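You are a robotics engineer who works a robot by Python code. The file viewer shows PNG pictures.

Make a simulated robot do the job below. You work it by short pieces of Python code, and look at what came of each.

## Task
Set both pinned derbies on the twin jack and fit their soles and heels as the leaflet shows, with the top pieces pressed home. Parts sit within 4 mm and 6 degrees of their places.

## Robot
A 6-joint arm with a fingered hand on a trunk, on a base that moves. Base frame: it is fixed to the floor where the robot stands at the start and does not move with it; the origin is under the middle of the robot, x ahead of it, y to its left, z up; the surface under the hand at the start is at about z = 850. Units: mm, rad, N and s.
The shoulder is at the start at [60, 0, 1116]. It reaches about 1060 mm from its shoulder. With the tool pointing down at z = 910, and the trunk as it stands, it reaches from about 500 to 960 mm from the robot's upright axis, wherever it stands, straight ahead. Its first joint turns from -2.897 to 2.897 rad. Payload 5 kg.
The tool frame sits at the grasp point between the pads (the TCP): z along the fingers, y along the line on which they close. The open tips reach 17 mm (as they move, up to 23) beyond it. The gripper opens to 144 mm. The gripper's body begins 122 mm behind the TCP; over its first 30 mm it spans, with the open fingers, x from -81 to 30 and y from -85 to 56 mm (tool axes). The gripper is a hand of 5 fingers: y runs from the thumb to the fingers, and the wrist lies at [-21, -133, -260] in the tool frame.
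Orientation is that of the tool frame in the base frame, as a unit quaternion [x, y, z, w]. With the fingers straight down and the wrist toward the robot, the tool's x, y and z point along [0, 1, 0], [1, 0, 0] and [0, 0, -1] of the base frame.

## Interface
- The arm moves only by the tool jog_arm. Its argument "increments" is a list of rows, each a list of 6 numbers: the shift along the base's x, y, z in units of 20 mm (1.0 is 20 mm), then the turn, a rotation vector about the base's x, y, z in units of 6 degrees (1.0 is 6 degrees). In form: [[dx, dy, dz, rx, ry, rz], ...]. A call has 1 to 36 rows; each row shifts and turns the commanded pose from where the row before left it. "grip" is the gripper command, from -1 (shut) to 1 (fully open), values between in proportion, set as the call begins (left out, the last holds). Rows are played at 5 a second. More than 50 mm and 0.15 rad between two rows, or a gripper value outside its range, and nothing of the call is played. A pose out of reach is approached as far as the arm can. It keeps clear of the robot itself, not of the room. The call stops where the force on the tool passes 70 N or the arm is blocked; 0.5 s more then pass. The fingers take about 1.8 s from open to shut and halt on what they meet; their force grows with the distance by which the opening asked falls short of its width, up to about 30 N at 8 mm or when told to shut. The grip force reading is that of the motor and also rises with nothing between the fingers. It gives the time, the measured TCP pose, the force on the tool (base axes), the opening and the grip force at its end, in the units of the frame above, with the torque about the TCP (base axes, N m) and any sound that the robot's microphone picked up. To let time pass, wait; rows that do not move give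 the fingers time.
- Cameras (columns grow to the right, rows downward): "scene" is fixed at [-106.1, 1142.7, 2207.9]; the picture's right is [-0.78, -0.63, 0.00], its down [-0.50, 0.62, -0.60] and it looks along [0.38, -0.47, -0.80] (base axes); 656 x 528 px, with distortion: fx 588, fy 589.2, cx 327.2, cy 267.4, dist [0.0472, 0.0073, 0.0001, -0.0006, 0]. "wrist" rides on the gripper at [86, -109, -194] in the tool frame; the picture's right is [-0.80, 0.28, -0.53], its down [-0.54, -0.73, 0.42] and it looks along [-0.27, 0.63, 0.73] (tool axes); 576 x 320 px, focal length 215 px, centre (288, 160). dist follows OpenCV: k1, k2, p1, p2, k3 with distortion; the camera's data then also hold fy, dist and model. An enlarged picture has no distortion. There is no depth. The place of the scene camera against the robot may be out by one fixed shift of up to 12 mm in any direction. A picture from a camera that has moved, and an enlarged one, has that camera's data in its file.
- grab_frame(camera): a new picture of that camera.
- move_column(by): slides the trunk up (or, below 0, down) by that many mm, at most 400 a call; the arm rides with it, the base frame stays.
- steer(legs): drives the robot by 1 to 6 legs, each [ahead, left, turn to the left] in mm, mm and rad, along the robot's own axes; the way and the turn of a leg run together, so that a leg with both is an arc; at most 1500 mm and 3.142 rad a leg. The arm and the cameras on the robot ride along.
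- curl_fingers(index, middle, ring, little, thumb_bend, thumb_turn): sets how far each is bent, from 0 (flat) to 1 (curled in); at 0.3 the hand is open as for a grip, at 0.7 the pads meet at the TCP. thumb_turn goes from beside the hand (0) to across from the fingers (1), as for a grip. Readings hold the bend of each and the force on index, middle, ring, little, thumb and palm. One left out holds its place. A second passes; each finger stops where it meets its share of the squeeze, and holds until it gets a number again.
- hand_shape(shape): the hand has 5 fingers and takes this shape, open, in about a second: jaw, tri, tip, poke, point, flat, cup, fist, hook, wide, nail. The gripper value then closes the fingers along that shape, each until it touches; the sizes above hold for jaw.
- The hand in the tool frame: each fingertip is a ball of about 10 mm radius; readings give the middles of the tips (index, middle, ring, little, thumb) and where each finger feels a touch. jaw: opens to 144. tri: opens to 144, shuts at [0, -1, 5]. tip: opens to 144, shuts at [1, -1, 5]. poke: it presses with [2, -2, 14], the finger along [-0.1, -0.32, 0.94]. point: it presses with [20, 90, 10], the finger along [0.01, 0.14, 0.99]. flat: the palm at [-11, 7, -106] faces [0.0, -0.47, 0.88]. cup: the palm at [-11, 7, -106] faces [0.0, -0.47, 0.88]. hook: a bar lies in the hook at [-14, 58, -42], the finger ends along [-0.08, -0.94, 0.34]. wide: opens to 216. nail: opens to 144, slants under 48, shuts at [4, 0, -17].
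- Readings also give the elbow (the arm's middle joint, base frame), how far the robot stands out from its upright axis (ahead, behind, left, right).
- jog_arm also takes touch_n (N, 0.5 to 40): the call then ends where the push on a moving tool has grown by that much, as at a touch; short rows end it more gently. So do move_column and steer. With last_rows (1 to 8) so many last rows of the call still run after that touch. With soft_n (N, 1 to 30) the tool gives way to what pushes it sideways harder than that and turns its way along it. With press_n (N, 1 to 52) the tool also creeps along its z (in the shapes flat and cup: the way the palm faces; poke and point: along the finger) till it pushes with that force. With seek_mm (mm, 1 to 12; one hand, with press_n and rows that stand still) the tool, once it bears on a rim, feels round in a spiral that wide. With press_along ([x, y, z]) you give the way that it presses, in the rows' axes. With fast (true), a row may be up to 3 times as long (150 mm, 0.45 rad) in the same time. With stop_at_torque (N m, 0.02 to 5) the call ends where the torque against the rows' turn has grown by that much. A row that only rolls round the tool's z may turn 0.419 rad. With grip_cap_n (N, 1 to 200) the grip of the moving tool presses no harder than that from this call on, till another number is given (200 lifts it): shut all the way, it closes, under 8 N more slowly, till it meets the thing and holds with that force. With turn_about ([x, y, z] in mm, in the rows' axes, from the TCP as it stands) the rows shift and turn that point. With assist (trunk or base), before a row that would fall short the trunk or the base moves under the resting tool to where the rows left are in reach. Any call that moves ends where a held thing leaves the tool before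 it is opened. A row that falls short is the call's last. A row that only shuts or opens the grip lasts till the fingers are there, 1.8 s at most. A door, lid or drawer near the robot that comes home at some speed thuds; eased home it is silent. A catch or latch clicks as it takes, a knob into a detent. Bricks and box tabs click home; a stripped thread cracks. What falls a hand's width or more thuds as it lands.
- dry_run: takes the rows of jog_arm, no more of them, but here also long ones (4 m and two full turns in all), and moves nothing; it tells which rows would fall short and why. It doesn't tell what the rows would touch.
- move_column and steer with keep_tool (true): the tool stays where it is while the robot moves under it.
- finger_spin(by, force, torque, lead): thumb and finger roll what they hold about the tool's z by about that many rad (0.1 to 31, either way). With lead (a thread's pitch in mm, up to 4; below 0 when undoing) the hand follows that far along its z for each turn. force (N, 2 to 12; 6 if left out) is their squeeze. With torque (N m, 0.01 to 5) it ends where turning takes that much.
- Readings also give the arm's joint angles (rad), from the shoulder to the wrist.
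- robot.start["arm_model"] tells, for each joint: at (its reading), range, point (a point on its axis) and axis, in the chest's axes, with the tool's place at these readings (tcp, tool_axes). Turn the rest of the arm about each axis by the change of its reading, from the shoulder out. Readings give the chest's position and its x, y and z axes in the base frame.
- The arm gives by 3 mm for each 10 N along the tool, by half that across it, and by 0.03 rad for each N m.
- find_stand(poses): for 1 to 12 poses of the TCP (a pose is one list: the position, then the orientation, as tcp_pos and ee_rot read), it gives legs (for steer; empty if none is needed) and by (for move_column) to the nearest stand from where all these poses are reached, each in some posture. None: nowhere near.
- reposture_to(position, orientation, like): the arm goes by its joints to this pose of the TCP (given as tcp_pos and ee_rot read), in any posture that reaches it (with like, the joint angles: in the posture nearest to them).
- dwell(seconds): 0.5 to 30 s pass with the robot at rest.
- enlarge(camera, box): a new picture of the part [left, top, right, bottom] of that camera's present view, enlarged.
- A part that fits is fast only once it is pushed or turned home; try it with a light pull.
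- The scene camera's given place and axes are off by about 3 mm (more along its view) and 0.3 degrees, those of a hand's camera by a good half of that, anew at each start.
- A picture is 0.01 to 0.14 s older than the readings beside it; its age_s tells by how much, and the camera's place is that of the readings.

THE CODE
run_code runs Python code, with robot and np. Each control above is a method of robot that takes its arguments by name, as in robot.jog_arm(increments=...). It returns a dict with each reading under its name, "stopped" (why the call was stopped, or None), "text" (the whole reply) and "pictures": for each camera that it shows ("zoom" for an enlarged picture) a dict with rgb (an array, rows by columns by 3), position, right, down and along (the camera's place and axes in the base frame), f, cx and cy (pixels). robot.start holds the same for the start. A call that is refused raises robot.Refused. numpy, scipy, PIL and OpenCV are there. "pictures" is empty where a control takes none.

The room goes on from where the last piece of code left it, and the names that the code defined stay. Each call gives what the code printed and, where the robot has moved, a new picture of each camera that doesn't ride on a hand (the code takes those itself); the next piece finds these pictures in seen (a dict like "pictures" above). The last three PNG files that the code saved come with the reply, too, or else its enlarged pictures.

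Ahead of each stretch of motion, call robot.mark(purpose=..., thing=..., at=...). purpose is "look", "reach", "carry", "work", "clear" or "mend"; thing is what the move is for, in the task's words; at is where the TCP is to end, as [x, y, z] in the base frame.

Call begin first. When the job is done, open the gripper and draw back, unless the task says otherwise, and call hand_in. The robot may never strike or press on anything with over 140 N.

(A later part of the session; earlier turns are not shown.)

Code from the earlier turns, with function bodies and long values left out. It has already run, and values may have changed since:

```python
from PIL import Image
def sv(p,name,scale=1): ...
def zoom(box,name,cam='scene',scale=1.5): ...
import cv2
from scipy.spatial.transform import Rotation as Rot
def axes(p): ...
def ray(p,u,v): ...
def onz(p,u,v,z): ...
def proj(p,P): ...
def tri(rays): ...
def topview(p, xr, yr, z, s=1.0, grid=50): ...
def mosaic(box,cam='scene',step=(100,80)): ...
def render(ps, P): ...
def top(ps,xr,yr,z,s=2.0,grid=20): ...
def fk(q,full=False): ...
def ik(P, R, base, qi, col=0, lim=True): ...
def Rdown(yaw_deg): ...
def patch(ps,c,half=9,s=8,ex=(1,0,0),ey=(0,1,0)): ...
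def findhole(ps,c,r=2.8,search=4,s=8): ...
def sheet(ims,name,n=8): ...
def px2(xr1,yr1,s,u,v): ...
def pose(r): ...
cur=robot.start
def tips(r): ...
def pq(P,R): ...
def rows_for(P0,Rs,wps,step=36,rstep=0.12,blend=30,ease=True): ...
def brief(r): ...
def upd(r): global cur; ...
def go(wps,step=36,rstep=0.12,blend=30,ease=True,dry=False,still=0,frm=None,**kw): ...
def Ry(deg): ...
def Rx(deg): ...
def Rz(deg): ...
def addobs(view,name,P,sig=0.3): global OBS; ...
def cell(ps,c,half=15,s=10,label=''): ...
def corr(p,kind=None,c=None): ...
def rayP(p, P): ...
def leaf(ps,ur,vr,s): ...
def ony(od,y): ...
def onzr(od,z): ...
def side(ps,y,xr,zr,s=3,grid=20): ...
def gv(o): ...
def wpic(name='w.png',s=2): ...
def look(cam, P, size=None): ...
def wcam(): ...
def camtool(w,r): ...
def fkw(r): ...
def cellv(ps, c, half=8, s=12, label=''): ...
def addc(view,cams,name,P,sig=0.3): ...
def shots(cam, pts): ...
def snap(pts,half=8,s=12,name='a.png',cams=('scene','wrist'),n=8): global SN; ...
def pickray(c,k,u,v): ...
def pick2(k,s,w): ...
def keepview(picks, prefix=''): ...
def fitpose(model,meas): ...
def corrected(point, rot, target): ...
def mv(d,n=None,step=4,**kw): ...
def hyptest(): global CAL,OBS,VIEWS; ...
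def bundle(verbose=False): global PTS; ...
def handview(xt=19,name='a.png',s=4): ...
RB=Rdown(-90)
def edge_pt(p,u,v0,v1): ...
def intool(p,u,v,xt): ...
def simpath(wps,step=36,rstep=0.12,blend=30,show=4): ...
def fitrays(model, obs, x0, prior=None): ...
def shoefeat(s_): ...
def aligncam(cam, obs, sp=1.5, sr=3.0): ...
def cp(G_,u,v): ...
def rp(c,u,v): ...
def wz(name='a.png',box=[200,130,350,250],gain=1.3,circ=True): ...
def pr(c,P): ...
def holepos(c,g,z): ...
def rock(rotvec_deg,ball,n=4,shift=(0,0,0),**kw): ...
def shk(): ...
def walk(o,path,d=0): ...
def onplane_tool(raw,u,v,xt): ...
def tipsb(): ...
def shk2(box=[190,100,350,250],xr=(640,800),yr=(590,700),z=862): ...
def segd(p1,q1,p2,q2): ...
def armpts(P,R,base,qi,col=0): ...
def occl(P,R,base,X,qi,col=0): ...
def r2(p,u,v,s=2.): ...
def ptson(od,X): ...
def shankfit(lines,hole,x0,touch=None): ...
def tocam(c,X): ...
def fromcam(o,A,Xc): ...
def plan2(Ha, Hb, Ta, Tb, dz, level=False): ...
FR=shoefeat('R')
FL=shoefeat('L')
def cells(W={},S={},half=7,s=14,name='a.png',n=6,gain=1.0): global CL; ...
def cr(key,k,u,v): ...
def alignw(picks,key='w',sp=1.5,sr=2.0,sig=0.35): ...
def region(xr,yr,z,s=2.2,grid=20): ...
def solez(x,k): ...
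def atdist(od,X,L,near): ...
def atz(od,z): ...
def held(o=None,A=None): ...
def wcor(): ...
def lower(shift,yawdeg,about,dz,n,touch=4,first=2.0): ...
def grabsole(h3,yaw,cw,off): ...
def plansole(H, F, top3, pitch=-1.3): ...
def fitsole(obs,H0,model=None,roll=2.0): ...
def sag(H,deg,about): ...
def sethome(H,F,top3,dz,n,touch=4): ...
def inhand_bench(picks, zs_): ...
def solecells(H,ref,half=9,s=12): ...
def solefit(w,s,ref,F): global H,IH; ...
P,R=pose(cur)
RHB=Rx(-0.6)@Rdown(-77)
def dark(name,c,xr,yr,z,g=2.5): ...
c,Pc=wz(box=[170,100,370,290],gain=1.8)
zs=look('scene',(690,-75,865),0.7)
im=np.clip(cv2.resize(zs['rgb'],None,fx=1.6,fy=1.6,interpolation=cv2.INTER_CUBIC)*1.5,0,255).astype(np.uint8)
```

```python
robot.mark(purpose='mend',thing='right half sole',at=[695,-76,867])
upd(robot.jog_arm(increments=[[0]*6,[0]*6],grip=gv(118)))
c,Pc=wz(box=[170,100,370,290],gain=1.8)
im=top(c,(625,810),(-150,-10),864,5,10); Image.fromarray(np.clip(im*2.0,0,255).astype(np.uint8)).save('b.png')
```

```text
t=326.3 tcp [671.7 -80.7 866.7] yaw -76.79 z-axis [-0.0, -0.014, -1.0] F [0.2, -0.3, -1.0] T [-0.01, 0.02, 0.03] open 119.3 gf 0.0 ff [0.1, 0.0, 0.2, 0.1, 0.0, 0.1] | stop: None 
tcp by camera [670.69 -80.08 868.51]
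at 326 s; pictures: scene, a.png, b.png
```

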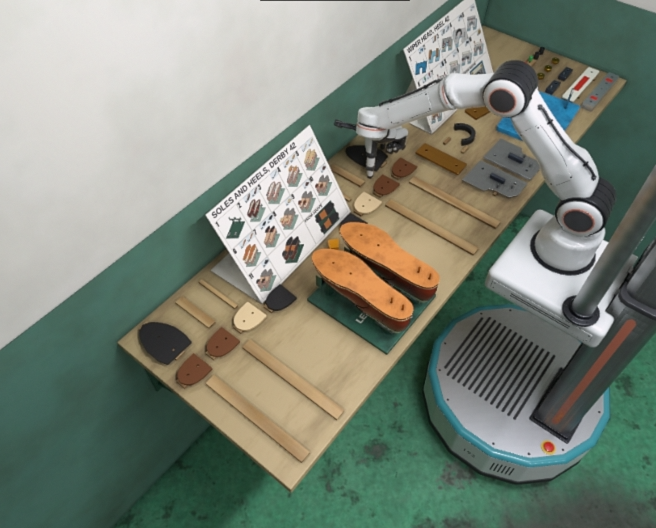

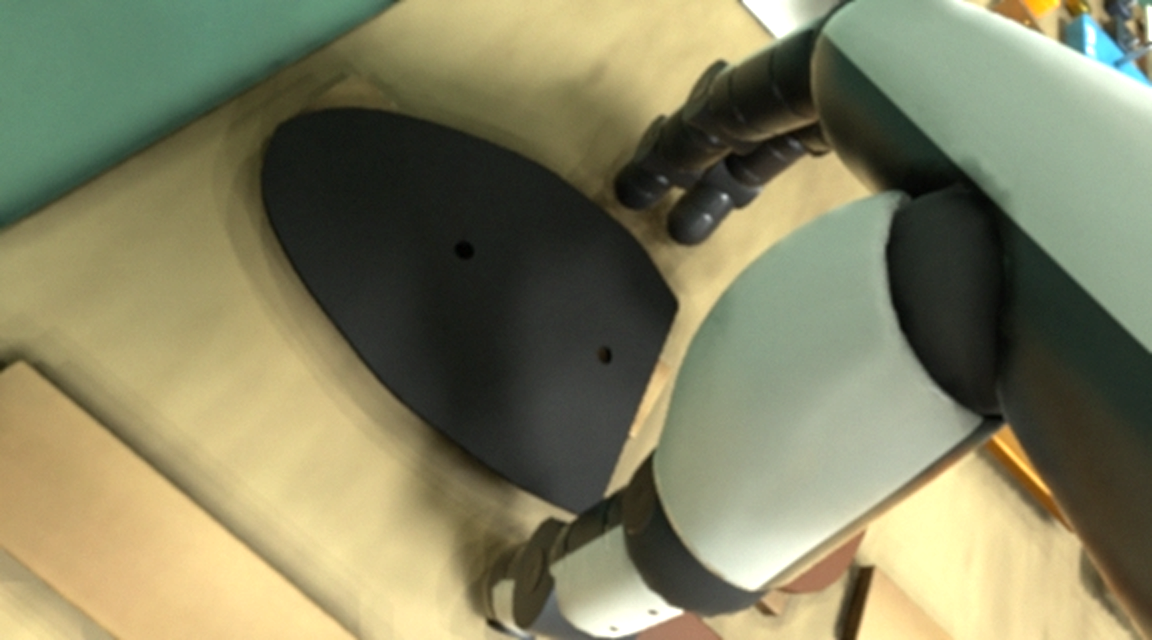

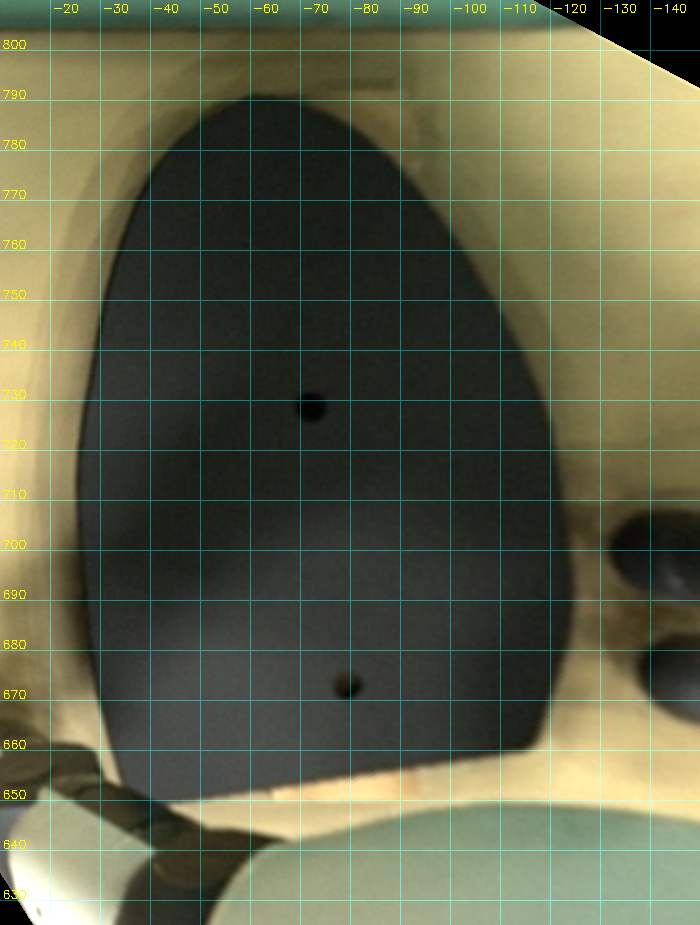

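```python
w=robot.grab_frame(camera='wrist')['pictures']['wrist']; sv(w,'w.png',2)
s=robot.grab_frame(camera='scene')['pictures']['scene']; sv(s,'s.png',1.6)
c=corr(shots('wrist',[(x,y,864) for x in (650,700,750,790) for y in (-140,-80,-20)]))
Image.fromarray(np.clip(top(c,(630,810),(-170,10),864,s=4.0,grid=20)*1.6,0,255).astype(np.uint8)).save('t.png')
tipsb()
```

```text
bend [0.37, 0.37, 0.95, 0.96, 0.37, 0.98] tips [[700.5, -144.9, 861.8], [675.5, -151.5, 861.7], [655.4, -12.4, 861.6]] touch []
at 326 s; pictures: w.png, s.png, t.png
```

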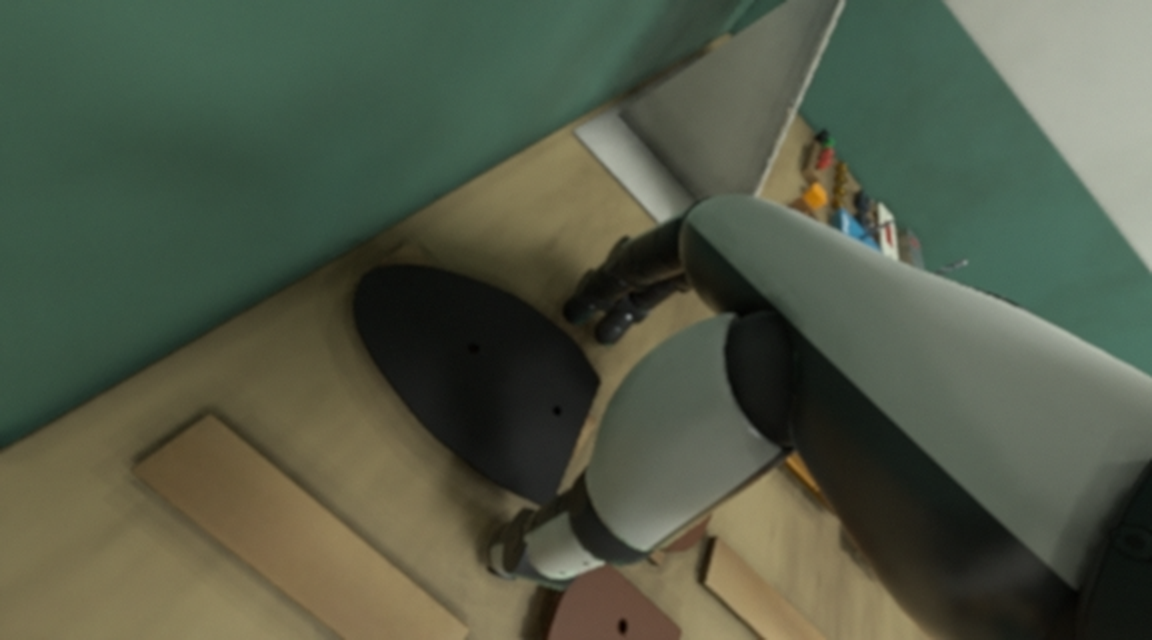

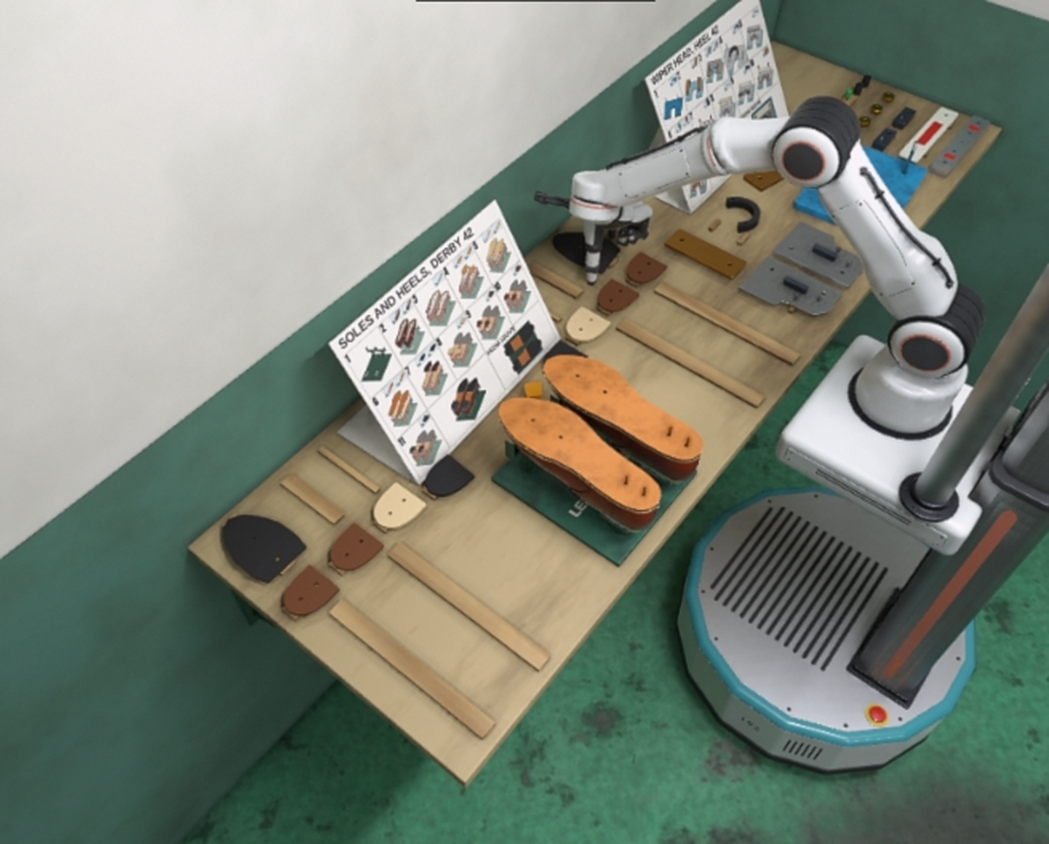

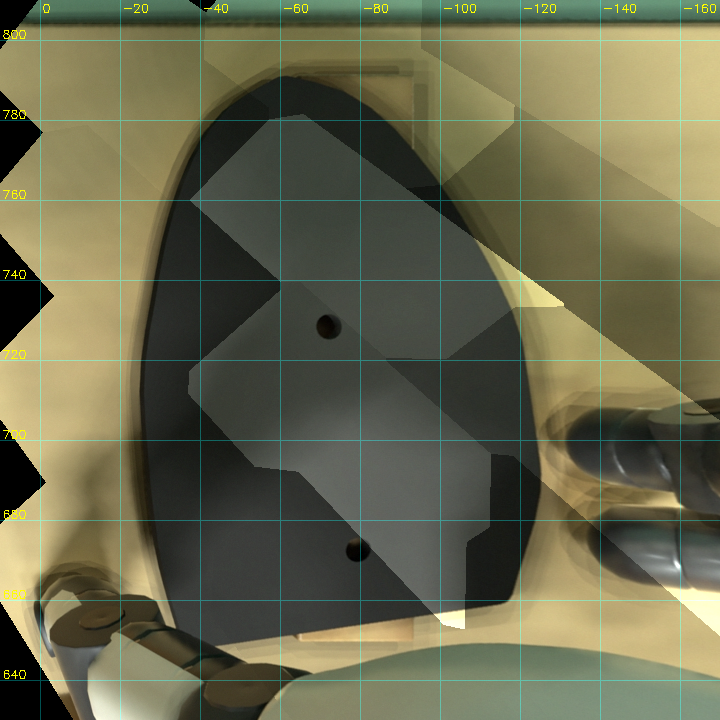

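```python
Rg=Rx(-0.6)@Rdown(-82.6)
robot.mark(purpose='mend',thing='right half sole',at=[695.6,-75.9,867.2])
go([((684,-78.5,868.2),Rx(-0.6)@Rdown(-80)),((695.6,-75.9,867.2),Rg)],step=8,rstep=0.05,blend=4,still=1)
print(cur['tcp_pos'],cur['wrist_force']); tipsb()
c,Pc=wz('a.png',[210,110,360,300],gain=1.6)
Image.fromarray(np.clip(top(corr(robot.enlarge(camera='wrist',box=[160,100,380,320])['pictures']['zoom']),(630,810),(-170,10),864,s=4.0,grid=20)*1.6,0,255).astype(np.uint8)).save('t.png')
```

```text
t=327.8 tcp [693.8 -75.3 867.6] yaw -82.55 z-axis [-0.003, -0.012, -1.0] F [-0.2, 0.3, -0.6] T [0.02, 0.01, 0.0] open 119.4 gf 0.1 ff [0.0, 0.0, 0.0, 0.0, 0.0, 0.0] | stop: None 
[693.8, -75.3, 867.6] [-0.2, 0.3, -0.6]
bend [0.37, 0.37, 0.95, 0.96, 0.37, 0.98] tips [[716.0, -142.0, 862.5], [690.4, -146.1, 862.5], [684.5, -5.7, 862.7]] touch []
tcp by camera [694.07 -74.64 868.1 ]
at 328 s; pictures: scene, a.png, t.png
```

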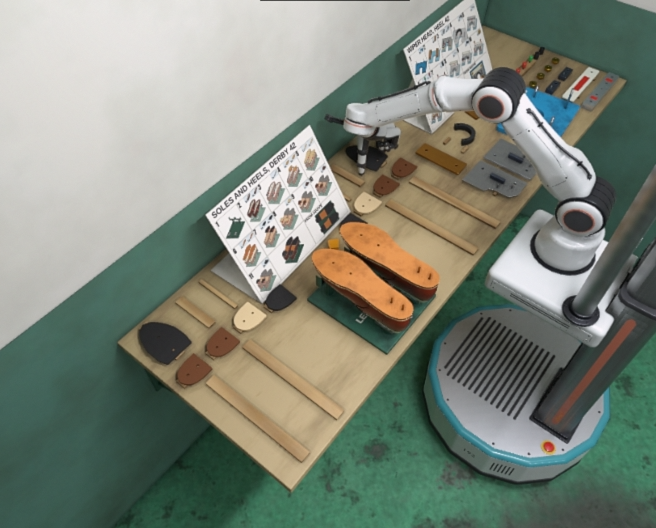

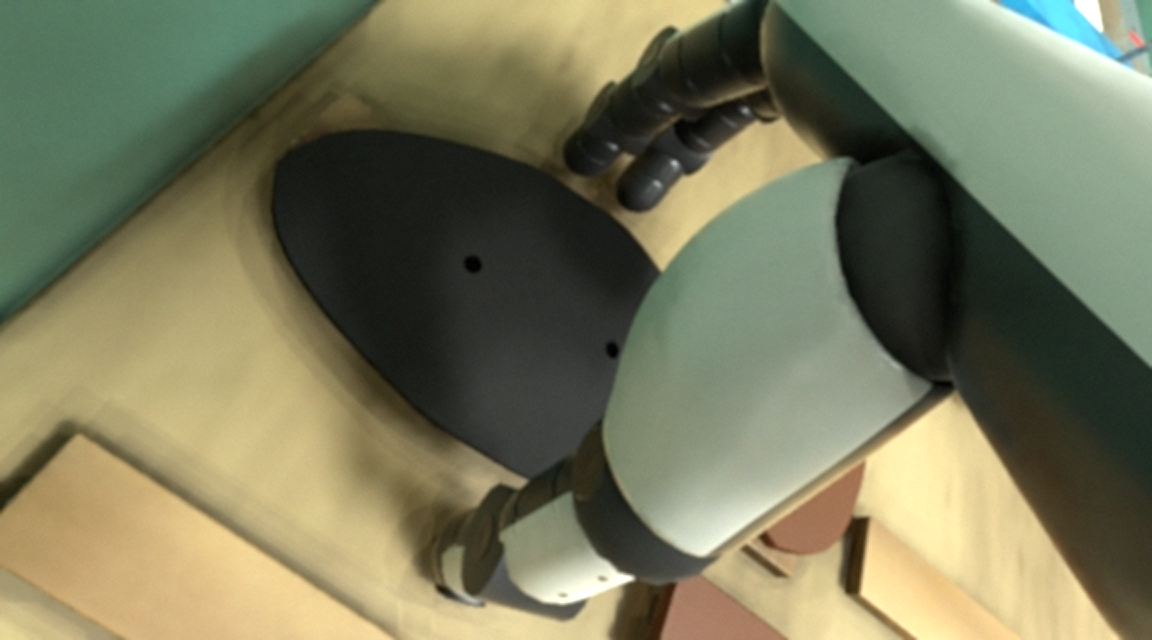

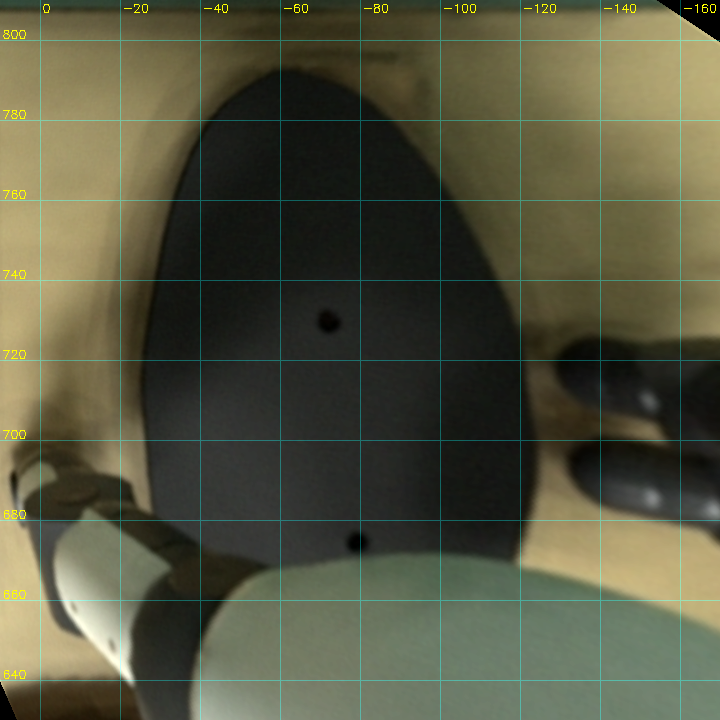

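```python
upd(robot.jog_arm(increments=[[0]*6]*4,grip=gv(72),grip_cap_n=15)); tipsb()
c,Pc=wz('a.png',[210,110,360,300],gain=1.6)
Image.fromarray(np.clip(top(corr(robot.enlarge(camera='wrist',box=[160,100,380,320])['pictures']['zoom']),(630,810),(-170,10),864,s=4.0,grid=20)*1.6,0,255).astype(np.uint8)).save('t.png')
```

```text
t=329.9 tcp [693.9 -75.5 867.4] yaw -82.32 z-axis [-0.003, -0.01, -1.0] F [-0.2, 0.0, 0.0] T [-0.01, 0.0, 0.02] open 90.0 gf 15.0 ff [6.3, 7.7, 0.0, 0.0, 14.0, 0.0] | stop: None 
bend [0.45, 0.46, 1.0, 1.0, 0.44, 0.99] tips [[713.8, -127.2, 863.5], [688.4, -130.3, 863.1], [686.3, -17.8, 861.1]] touch [('i', [711.9, -121.1, 863.4], [11.8, 47.6, 4.4]), ('m', [689.2, -123.6, 863.2], [-11.1, 47.0, 4.7]), ('t', [687.7, -27.3, 862.5], [0.3, -48.6, 4.4])]
tcp by camera [694.42 -74.64 867.57]
at 330 s; pictures: scene, a.png, t.png
```

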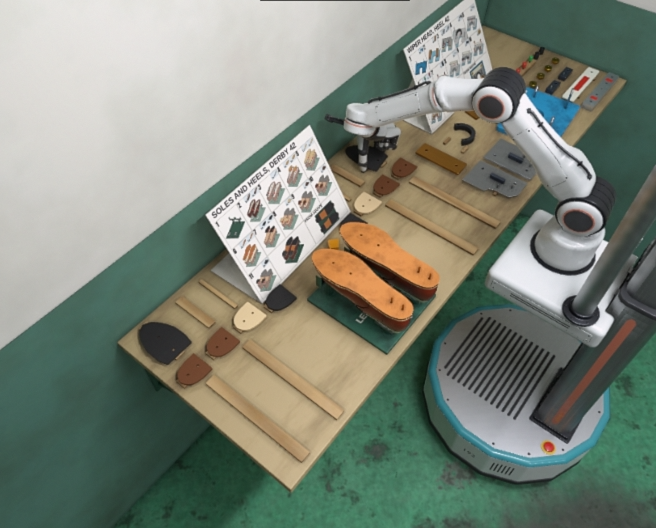

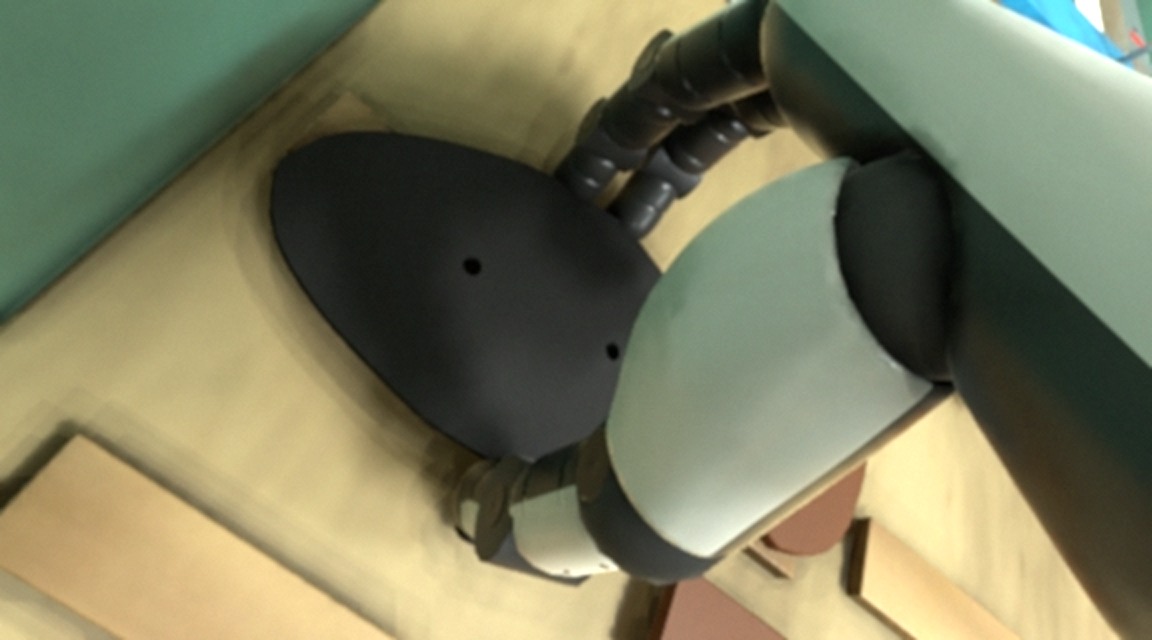

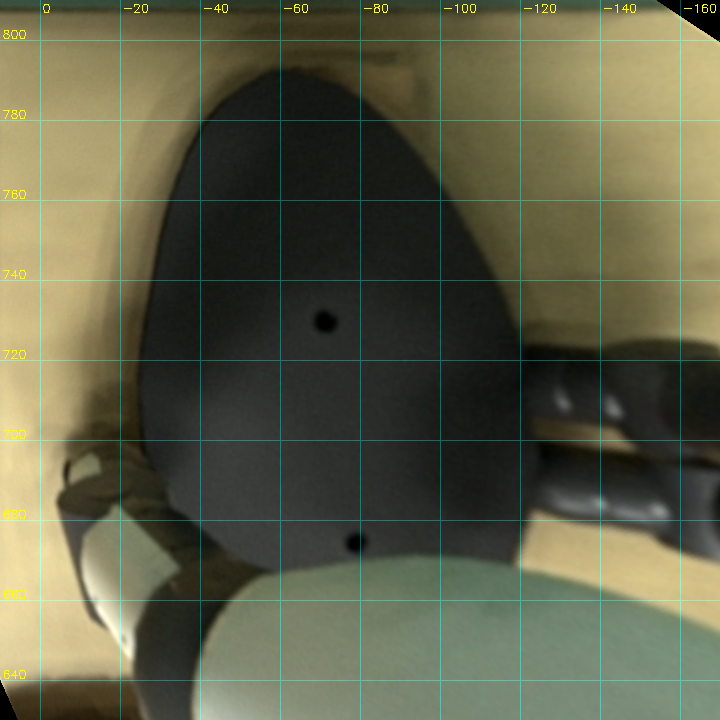

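```python
cells(W={'h0':(729.7,-71.3,864),'h1':(674.2,-79,864)},S={'h0':(729.7,-71.3,864),'h1':(674.2,-79,864)},gain=0.8)
print(FR,FL)
```

```text
{'t3': array([ 243.61,  306.93, 1012.91]), 't2': array([ 276.69,  307.16, 1012.84]), 't1': array([ 403.36,  307.62, 1005.83]), 't0': array([ 459.42,  307.94, 1004.89]), 'b3': array([244.11, 306.68, 977.91]), 'b2': array([277.19, 306.91, 977.84]), 'b1': array([403.36, 307.62, 990.73]), 'b0': array([459.42, 307.94, 989.79]), 'd1': array([272.1 , 306.85, 978.11]), 'd0': array([371.2 , 307.43, 986.51])} {'t3': array([ 244.31,  426.9 , 1012.44]), 't2': array([ 277.45,  426.92, 1012.41]), 't1': array([ 403.53,  427.13, 1006.06]), 't0': array([ 459.74,  426.81, 1004.81]), 'b3': array([244.31, 426.9 , 977.44]), 'b2': array([277.45, 426.92, 977.41]), 'b1': array([403.53, 427.13, 990.96]), 'b0': array([459.74, 426.81, 989.71]), 'd1': array([272.31, 426.89, 977.64]), 'd0': array([371.41, 426.85, 986.04])}
at 330 s; pictures: a.png
```

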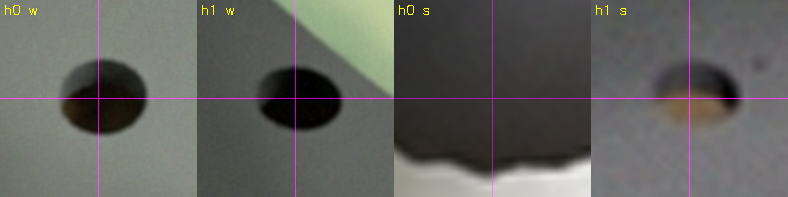

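```python
r0=cr('w','h0',104,96); r1=cr('w','h1',103,98); s1=cr('s','h1',107,93)
print(tri([r1,s1]))
for z in (863,864,865): 
    a,b=atz(r0,z),atz(r1,z); print(z,a,b,np.linalg.norm(a-b))
cw=CL['cam']['w'][0]
H0,H1=atz(r0,864.2),atz(r1,864.2)
IH={'h0':tocam(cw,H0),'h1':tocam(cw,H1)}
P,R=pose(cur)
print('tool',R.T@(H0-Pc),R.T@(H1-Pc))
Pt,Rt=plan2(H0,H1,FR['t0'],FR['t1'],12)
print(Pt,Rot.from_matrix(Rt).as_quat(),np.degrees(np.arctan2(Rt[1,1],Rt[0,1])))
simpath([((694,-75.5,900),R),((640,-20,1010),R),((500,130,1060),Rt),((Pt[0]+5,Pt[1]-30,1050),Rt),(Pt,Rt)],show=2)
```

```text
(array([673.8 , -79.14, 864.16]), [0.39, 0.39])
863 [729.06 -71.94 863.  ] [673.45 -79.43 863.  ] 56.11613091062817
864 [729.24 -71.34 864.  ] [673.91 -78.79 864.  ] 55.830440417554684
865 [729.42 -70.74 865.  ] [674.37 -78.15 865.  ] 55.544749924481295
tool [35.01  1.24  3.21] [-20.76   1.23   3.47]
[ 423.64  308.22 1020.56] [ 1.  0. -0.  0.] -89.66102195130466
0 [693.85 -75.39 884.57] [-0.14  0.77  0.    1.4  -1.12  1.32  1.6 ] 0.0
2 [672.53 -53.43 943.74] [-0.18  0.64  0.    1.46 -1.12  1.41  1.54] 0.0
4 [643.92 -23.92 997.93] [-0.24  0.52  0.    1.51 -1.13  1.52  1.49] 0.0
6 [ 602.4    20.29 1023.43] [-0.33  0.43  0.    1.57 -1.14  1.63  1.53] 0.0
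8 [ 556.74   69.21 1039.74] [-0.44  0.37  0.    1.62 -1.15  1.76  1.58] 0.0
10 [ 511.62  118.58 1055.34] [-0.55  0.33  0.    1.64 -1.15  1.89  1.63] 0.0
12 [ 477.41  176.91 1056.83] [-0.68  0.35  0.    1.61 -1.15  1.99  1.67] 0.0
14 [ 447.59  238.86 1052.66] [-0.79  0.41  0.    1.54 -1.15  2.08  1.72] 0.0
16 [ 425.68  296.01 1032.53] [-0.89  0.5   0.    1.45 -1.13  2.13  1.77] 0.0
17 [ 423.64  308.22 1020.56] [-0.9   0.54  0.    1.43 -1.12  2.12  1.79] 0.0
max joint step 0.06809826932952401
at 330 s; pictures: none, as the robot has not moved
```

```python
H0,H1=atz(r0,863.7),atz(r1,863.7)
IH={'h0':tocam(cw,H0),'h1':tocam(cw,H1)}
Pt,Rt=plan2(H0,H1,FR['t0'],FR['t1'],16)
robot.mark(purpose='carry',thing='right half sole',at=[float(x) for x in Pt.round(1)])
go([((694,-75.5,905),R),((640,-20,1010),R),((500,130,1062),Rt),((Pt[0]+3,Pt[1]-15,1056),Rt),(Pt,Rt)],step=32,still=2); tipsb()
h=held(); print(h)
cells(W={'h0':h['h0'],'h1':h['h1'],'t3':FR['t3'],'t2':FR['t2'],'L0':FL['t0'],'L1':FL['t1']},S={'h0':h['h0'],'h1':h['h1'],'t0':FR['t0'],'t1':FR['t1'],'L0':FL['t0'],'L1':FL['t1']},gain=0.8)
w=robot.grab_frame(camera='wrist')['pictures']['wrist']; sv(w,'w.png',2)
sv(look('scene',(425,350,1010),1.3),'s.png',1.4)
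```

```text
t=335.3 tcp [ 425.3  308.6 1026.6] yaw -90.00 z-axis [-0.002, -0.008, -1.0] F [-0.5, -0.7, -0.5] T [0.03, 0.03, 0.02] open 89.8 gf 15.2 ff [6.1, 7.6, 0.1, 0.0, 14.0, 0.0] | stop: None 
bend [0.45, 0.46, 1.0, 1.0, 0.45, 0.99] tips [[438.1, 254.7, 1022.6], [412.6, 255.1, 1022.2], [425.5, 366.9, 1020.4]] touch [('i', [436.9, 261.7, 1022.3], [11.6, 46.9, 4.7]), ('m', [414.1, 262.0, 1022.4], [-11.2, 46.6, 4.6]), ('t', [425.7, 357.8, 1021.5], [0.4, -49.2, 4.7])]
{'h0': array([ 460.56,  308.12, 1022.8 ]), 'h1': array([ 404.64,  308.  , 1022.51])}
at 335 s; pictures: scene, a.png, w.png, s.png
```

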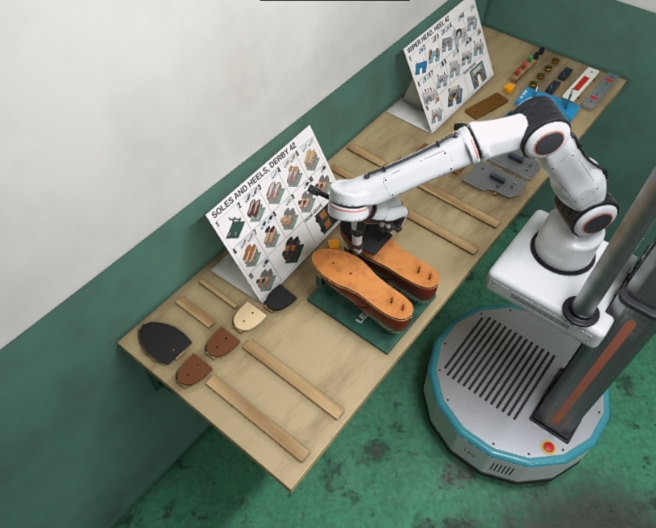

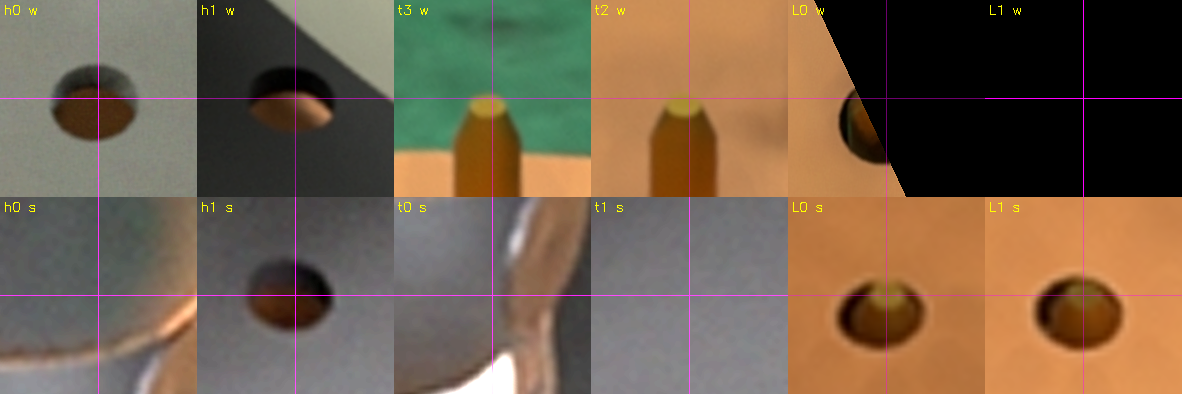

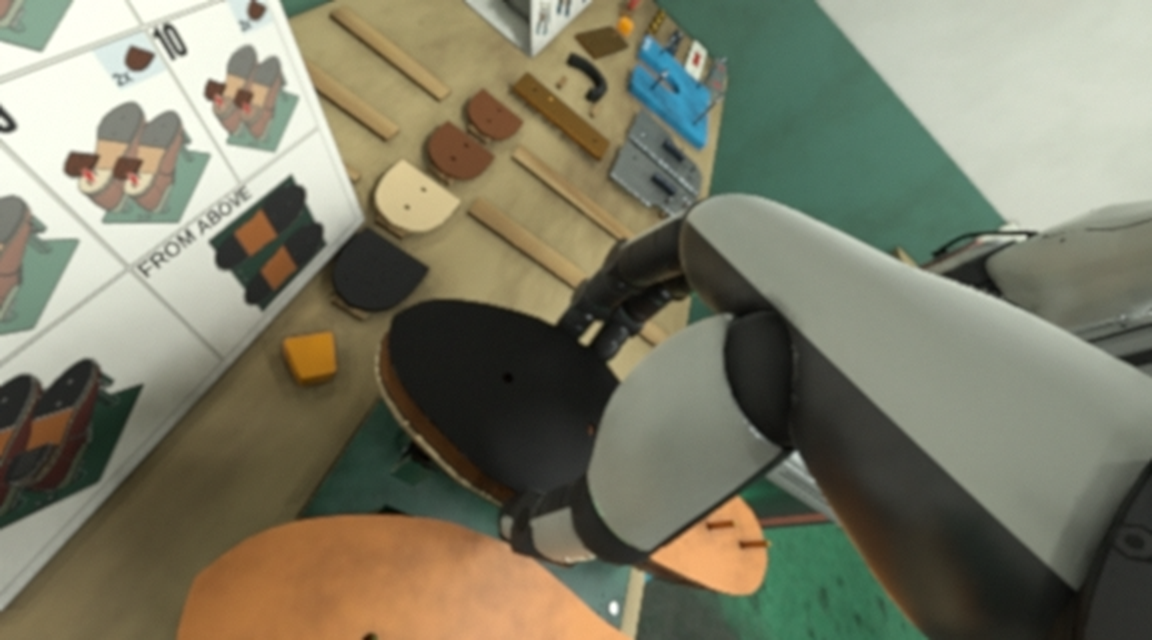

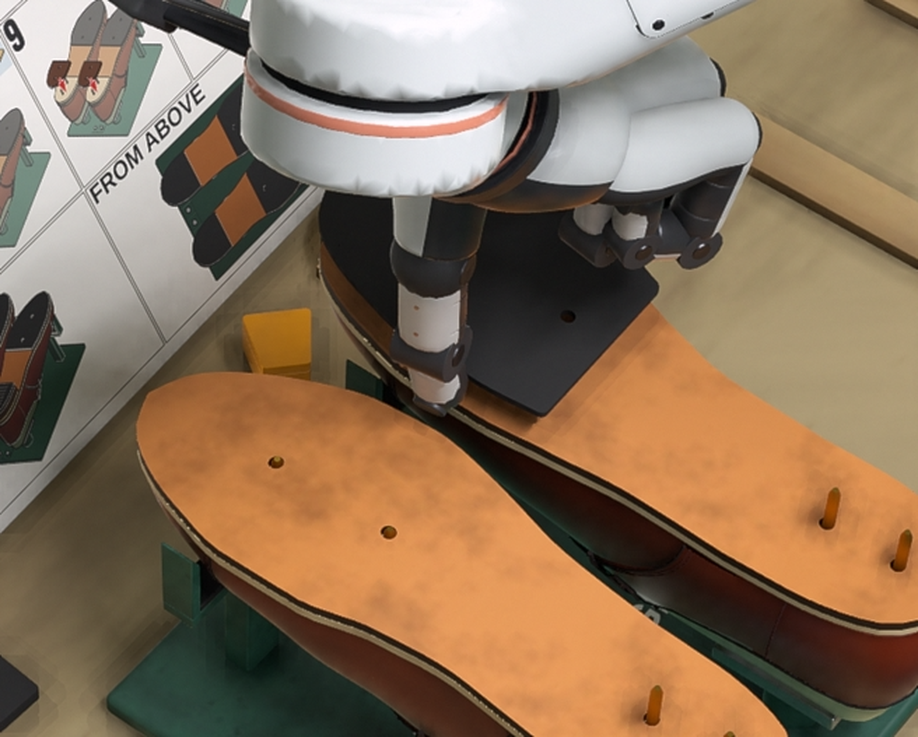

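```python
mw,ow,Aw=alignw({'t3':(93,106),'t2':(92,106)})
r0=cr('w','h0',94,102); r1=cr('w','h1',94,100); s1=cr('s','h1',93,98)
print('raw tri',tri([r1,s1]))
print('aligned tri',tri([mw(r1),s1]))
print(held(ow,Aw))
c=corr(shots('wrist',[(x,y,1002) for x in (400,430,460,490) for y in (350,370,390)]))
Image.fromarray(np.clip(top(c,(380,520),(320,420),1002,s=6.0,grid=10)*1.3,0,255).astype(np.uint8)).save('t.png')
Image.fromarray(region((380,520),(320,420),1002,s=6,grid=10)).save('u.png')
```

```text
align [-0.41  0.17  0.35 -0.01  0.3  -0.13] res [0.02 0.04]
raw tri (array([ 404.99,  308.01, 1022.45]), [0.1, 0.1])
aligned tri (array([ 404.69,  308.44, 1023.15]), [0.16, 0.16])
{'h0': array([ 460.08,  308.3 , 1023.17]), 'h1': array([ 404.16,  308.18, 1022.9 ])}
at 335 s; pictures: t.png, u.png
```

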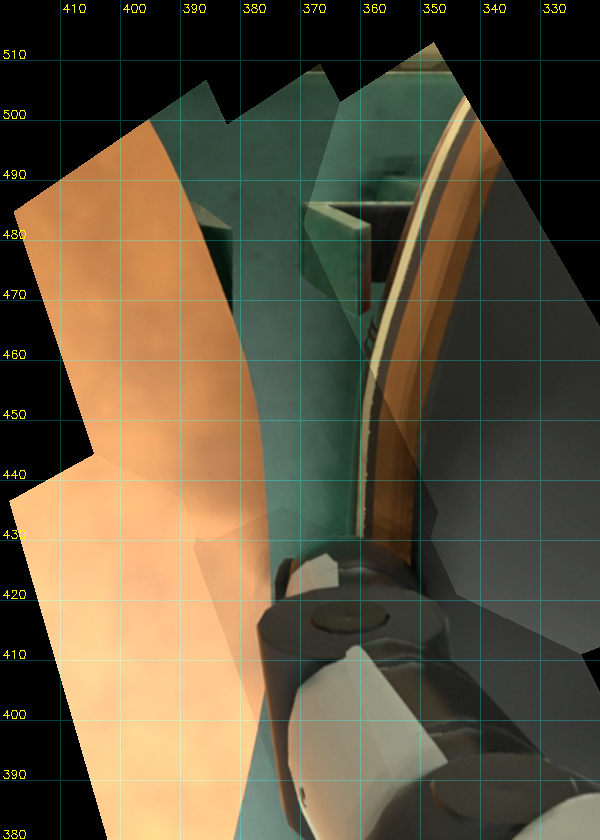

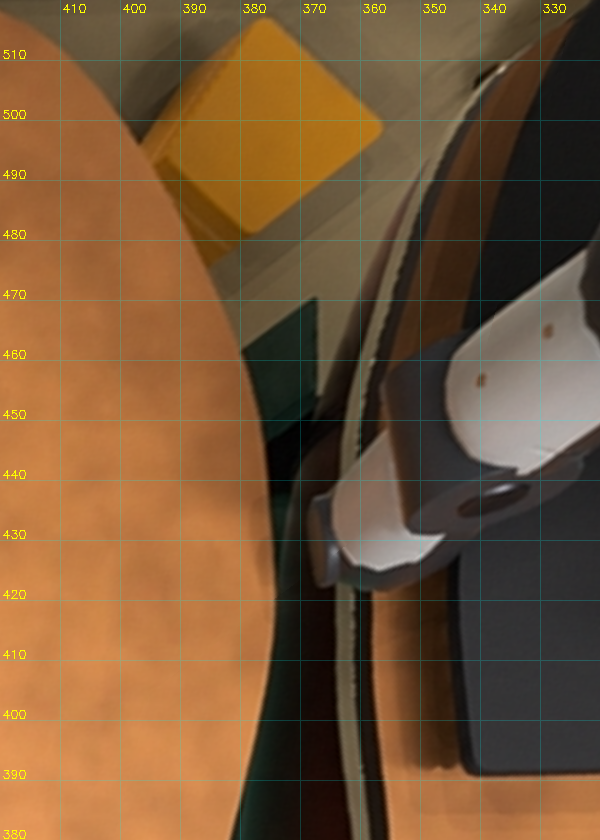

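```python
h=held(ow,Aw); mid=(h['h0']+h['h1'])/2+[0.15,0.05,0]; tg=(FR['t0']+FR['t1'])/2
rot=Rot.from_rotvec([2,0,0.2],degrees=True)
P,R=pose(cur)
Pn,Rn=corrected(mid,rot,[tg[0],tg[1],mid[2]-6])
robot.mark(purpose='carry',thing='right half sole',at=[float(x) for x in (Pn-[0,0,9]).round(1)])
rows=rows_for(P,R,[(Pn,Rn)],step=3,rstep=0.02,blend=0,ease=False)+[[0,0,-2.25/20,0,0,0]]*4
upd(robot.jog_arm(increments=rows,touch_n=4)); tipsb()
h=held(); print(h)
cells(W={'h0':h['h0'],'h1':h['h1'],'t3':FR['t3'],'t2':FR['t2']},S={'h1':h['h1'],'t1':FR['t1']},gain=0.8)
sv(look('scene',(425,340,1010),1.0),'s.png',1.4)
```

```text
t=337.0 tcp [ 423.   306.7 1011.9] yaw -90.12 z-axis [-0.006, 0.024, -1.0] F [0.4, -2.7, 2.3] T [-0.15, -0.03, -0.01] open 89.1 gf 15.5 ff [7.4, 8.4, 0.0, 0.0, 13.6, 0.0] | stop: None 
bend [0.45, 0.45, 1.0, 1.0, 0.45, 0.99] tips [[435.7, 252.9, 1006.1], [410.2, 253.4, 1005.8], [422.9, 362.5, 1007.7]] touch [('i', [435.3, 260.0, 1004.2], [12.4, 46.8, 6.5]), ('m', [411.4, 260.0, 1004.1], [-11.5, 46.9, 6.7]), ('t', [423.0, 354.5, 1008.4], [-0.1, -47.7, 4.6])]
{'h0': array([ 459.04,  307.59, 1008.64]), 'h1': array([ 403.12,  307.51, 1008.62])}
at 337 s; pictures: scene, a.png, s.png
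```

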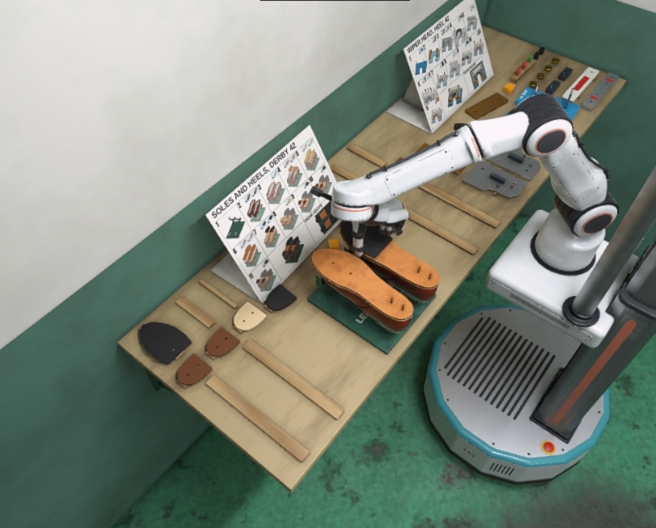

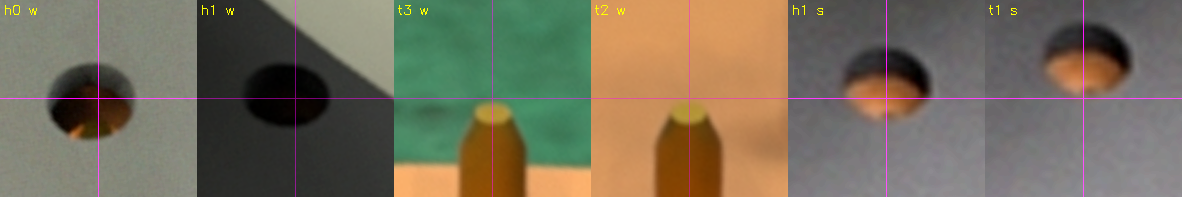

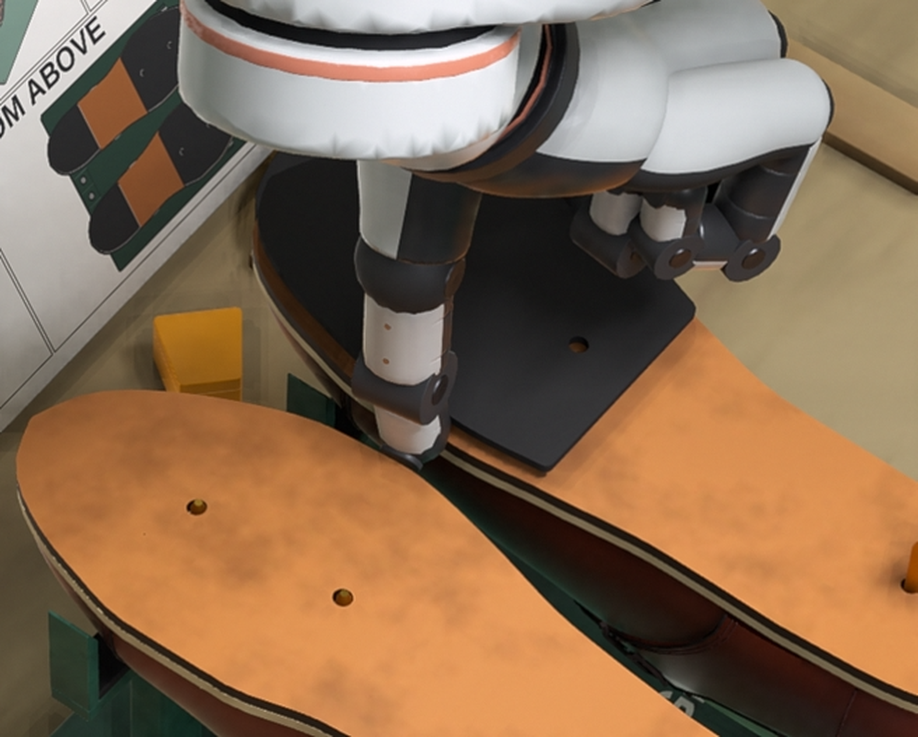

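```python
mw,ow,Aw=alignw({'t3':(98,113),'t2':(97,113)})
r0=cr('w','h0',91,101); r1=cr('w','h1',90,95); s1=cr('s','h1',98,83)
X1,e=tri([mw(r1),s1]); print(X1,e)
print(held(ow,Aw))
print('h0', atdist(mw(r0),X1,56.06,X1+[56,0,0]), [atz(mw(r0),z) for z in (1009,1010)])
print('pin t0 ray',atz(mw(cr('w','h0',94,133)),1004.9))
```

```text
align [-0.5  -0.18  0.7  -0.19  0.48  0.  ] res [0.03 0.04]
[ 403.2   307.25 1010.15] [0.13, 0.13]
{'h0': array([ 458.44,  307.37, 1009.39]), 'h1': array([ 402.53,  307.3 , 1009.38])}
h0 [ 459.25  307.92 1010.41] [array([ 458.9 ,  307.18, 1009.  ]), array([ 459.15,  307.71, 1010.  ])]
pin t0 ray [ 458.84  307.54 1004.9 ]
at 337 s; pictures: none, as the robot has not moved
```

```python
robot.mark(purpose='clear',thing='right half sole',at=[423,307,1060])
upd(robot.jog_arm(increments=[[0]*6]*2,grip=gv(102))); tipsb()
cells(W={'h0':FR['t0']+[0,0,2],'h1':FR['t1']+[0,0,2]},S={'t1':FR['t1']+[0,0,2]},gain=0.8)
sv(look('scene',(425,340,1010),1.0),'s.png',1.4)
```

```text
t=338.6 tcp [ 423.   307.  1012.3] yaw -90.00 z-axis [-0.006, 0.026, -1.0] F [0.1, -3.5, 2.0] T [0.06, 0.03, -0.07] open 103.1 gf 0.1 ff [0.0, 0.0, 0.1, 0.0, 3.8, 0.1] | stop: None 
bend [0.42, 0.42, 0.95, 0.96, 0.4, 0.99] tips [[436.4, 245.7, 1005.0], [410.0, 246.2, 1005.9], [422.9, 369.8, 1007.9]] touch [('t', [422.3, 380.5, 1005.2], [-0.7, -73.3, 9.0])]
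at 339 s; pictures: scene, a.png, s.png
```

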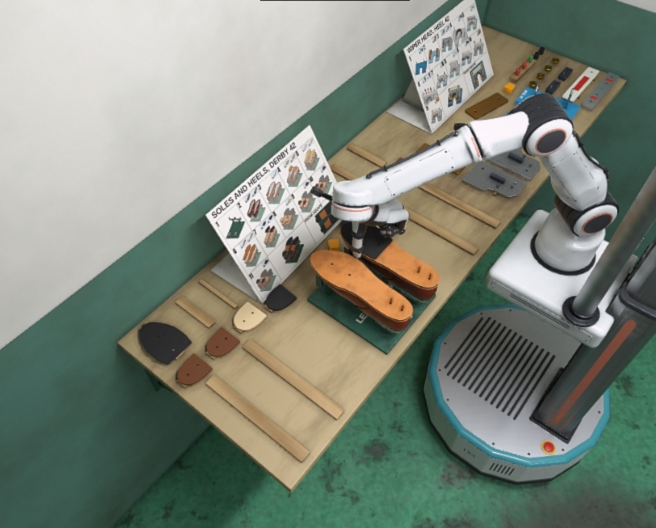

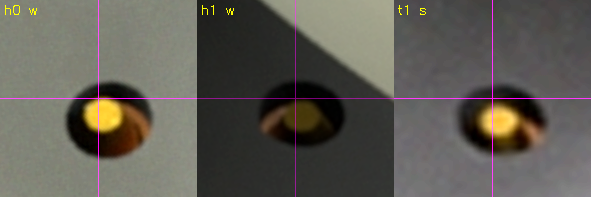

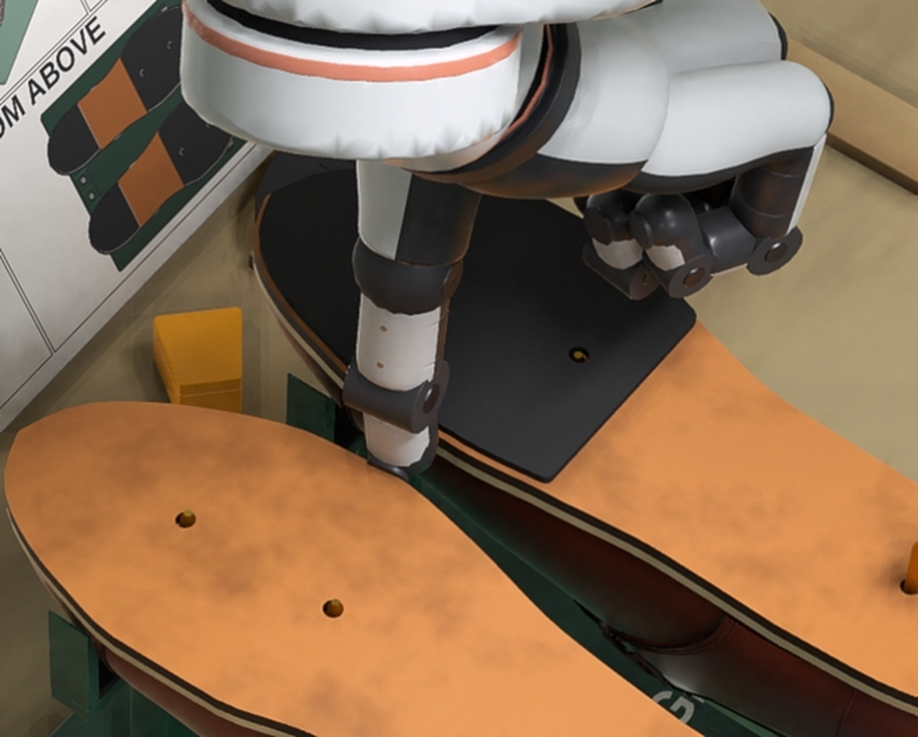

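```python
P,R=pose(cur)
go([(P+[0,-2,8],R),(P+[0,-2,30],R),((445,305,1062),RB)],step=18,blend=6); tipsb()
cells(S={'R0':FR['t0'],'R1':FR['t1'],'R2':FR['t2'],'R3':FR['t3'],'L0':FL['t0'],'L1':FL['t1'],'L2':FL['t2'],'L3':FL['t3']},n=4,gain=0.8)
sv(look('scene',(400,380,1000),1.6),'s.png',1.4)
```

```text
t=340.1 tcp [ 444.6  306.  1060.8] yaw -90.00 z-axis [0.004, 0.004, -1.0] F [-0.3, 0.1, -0.5] T [-0.03, 0.01, 0.01] open 101.0 gf 0.0 ff [0.0, 0.0, 0.0, 0.0, 0.0, 0.1] | stop: None 
bend [0.42, 0.42, 0.95, 0.96, 0.42, 0.99] tips [[458.0, 244.5, 1055.0], [431.6, 245.1, 1055.6], [445.0, 369.3, 1057.1]] touch []
at 340 s; pictures: scene, a.png, s.png
```

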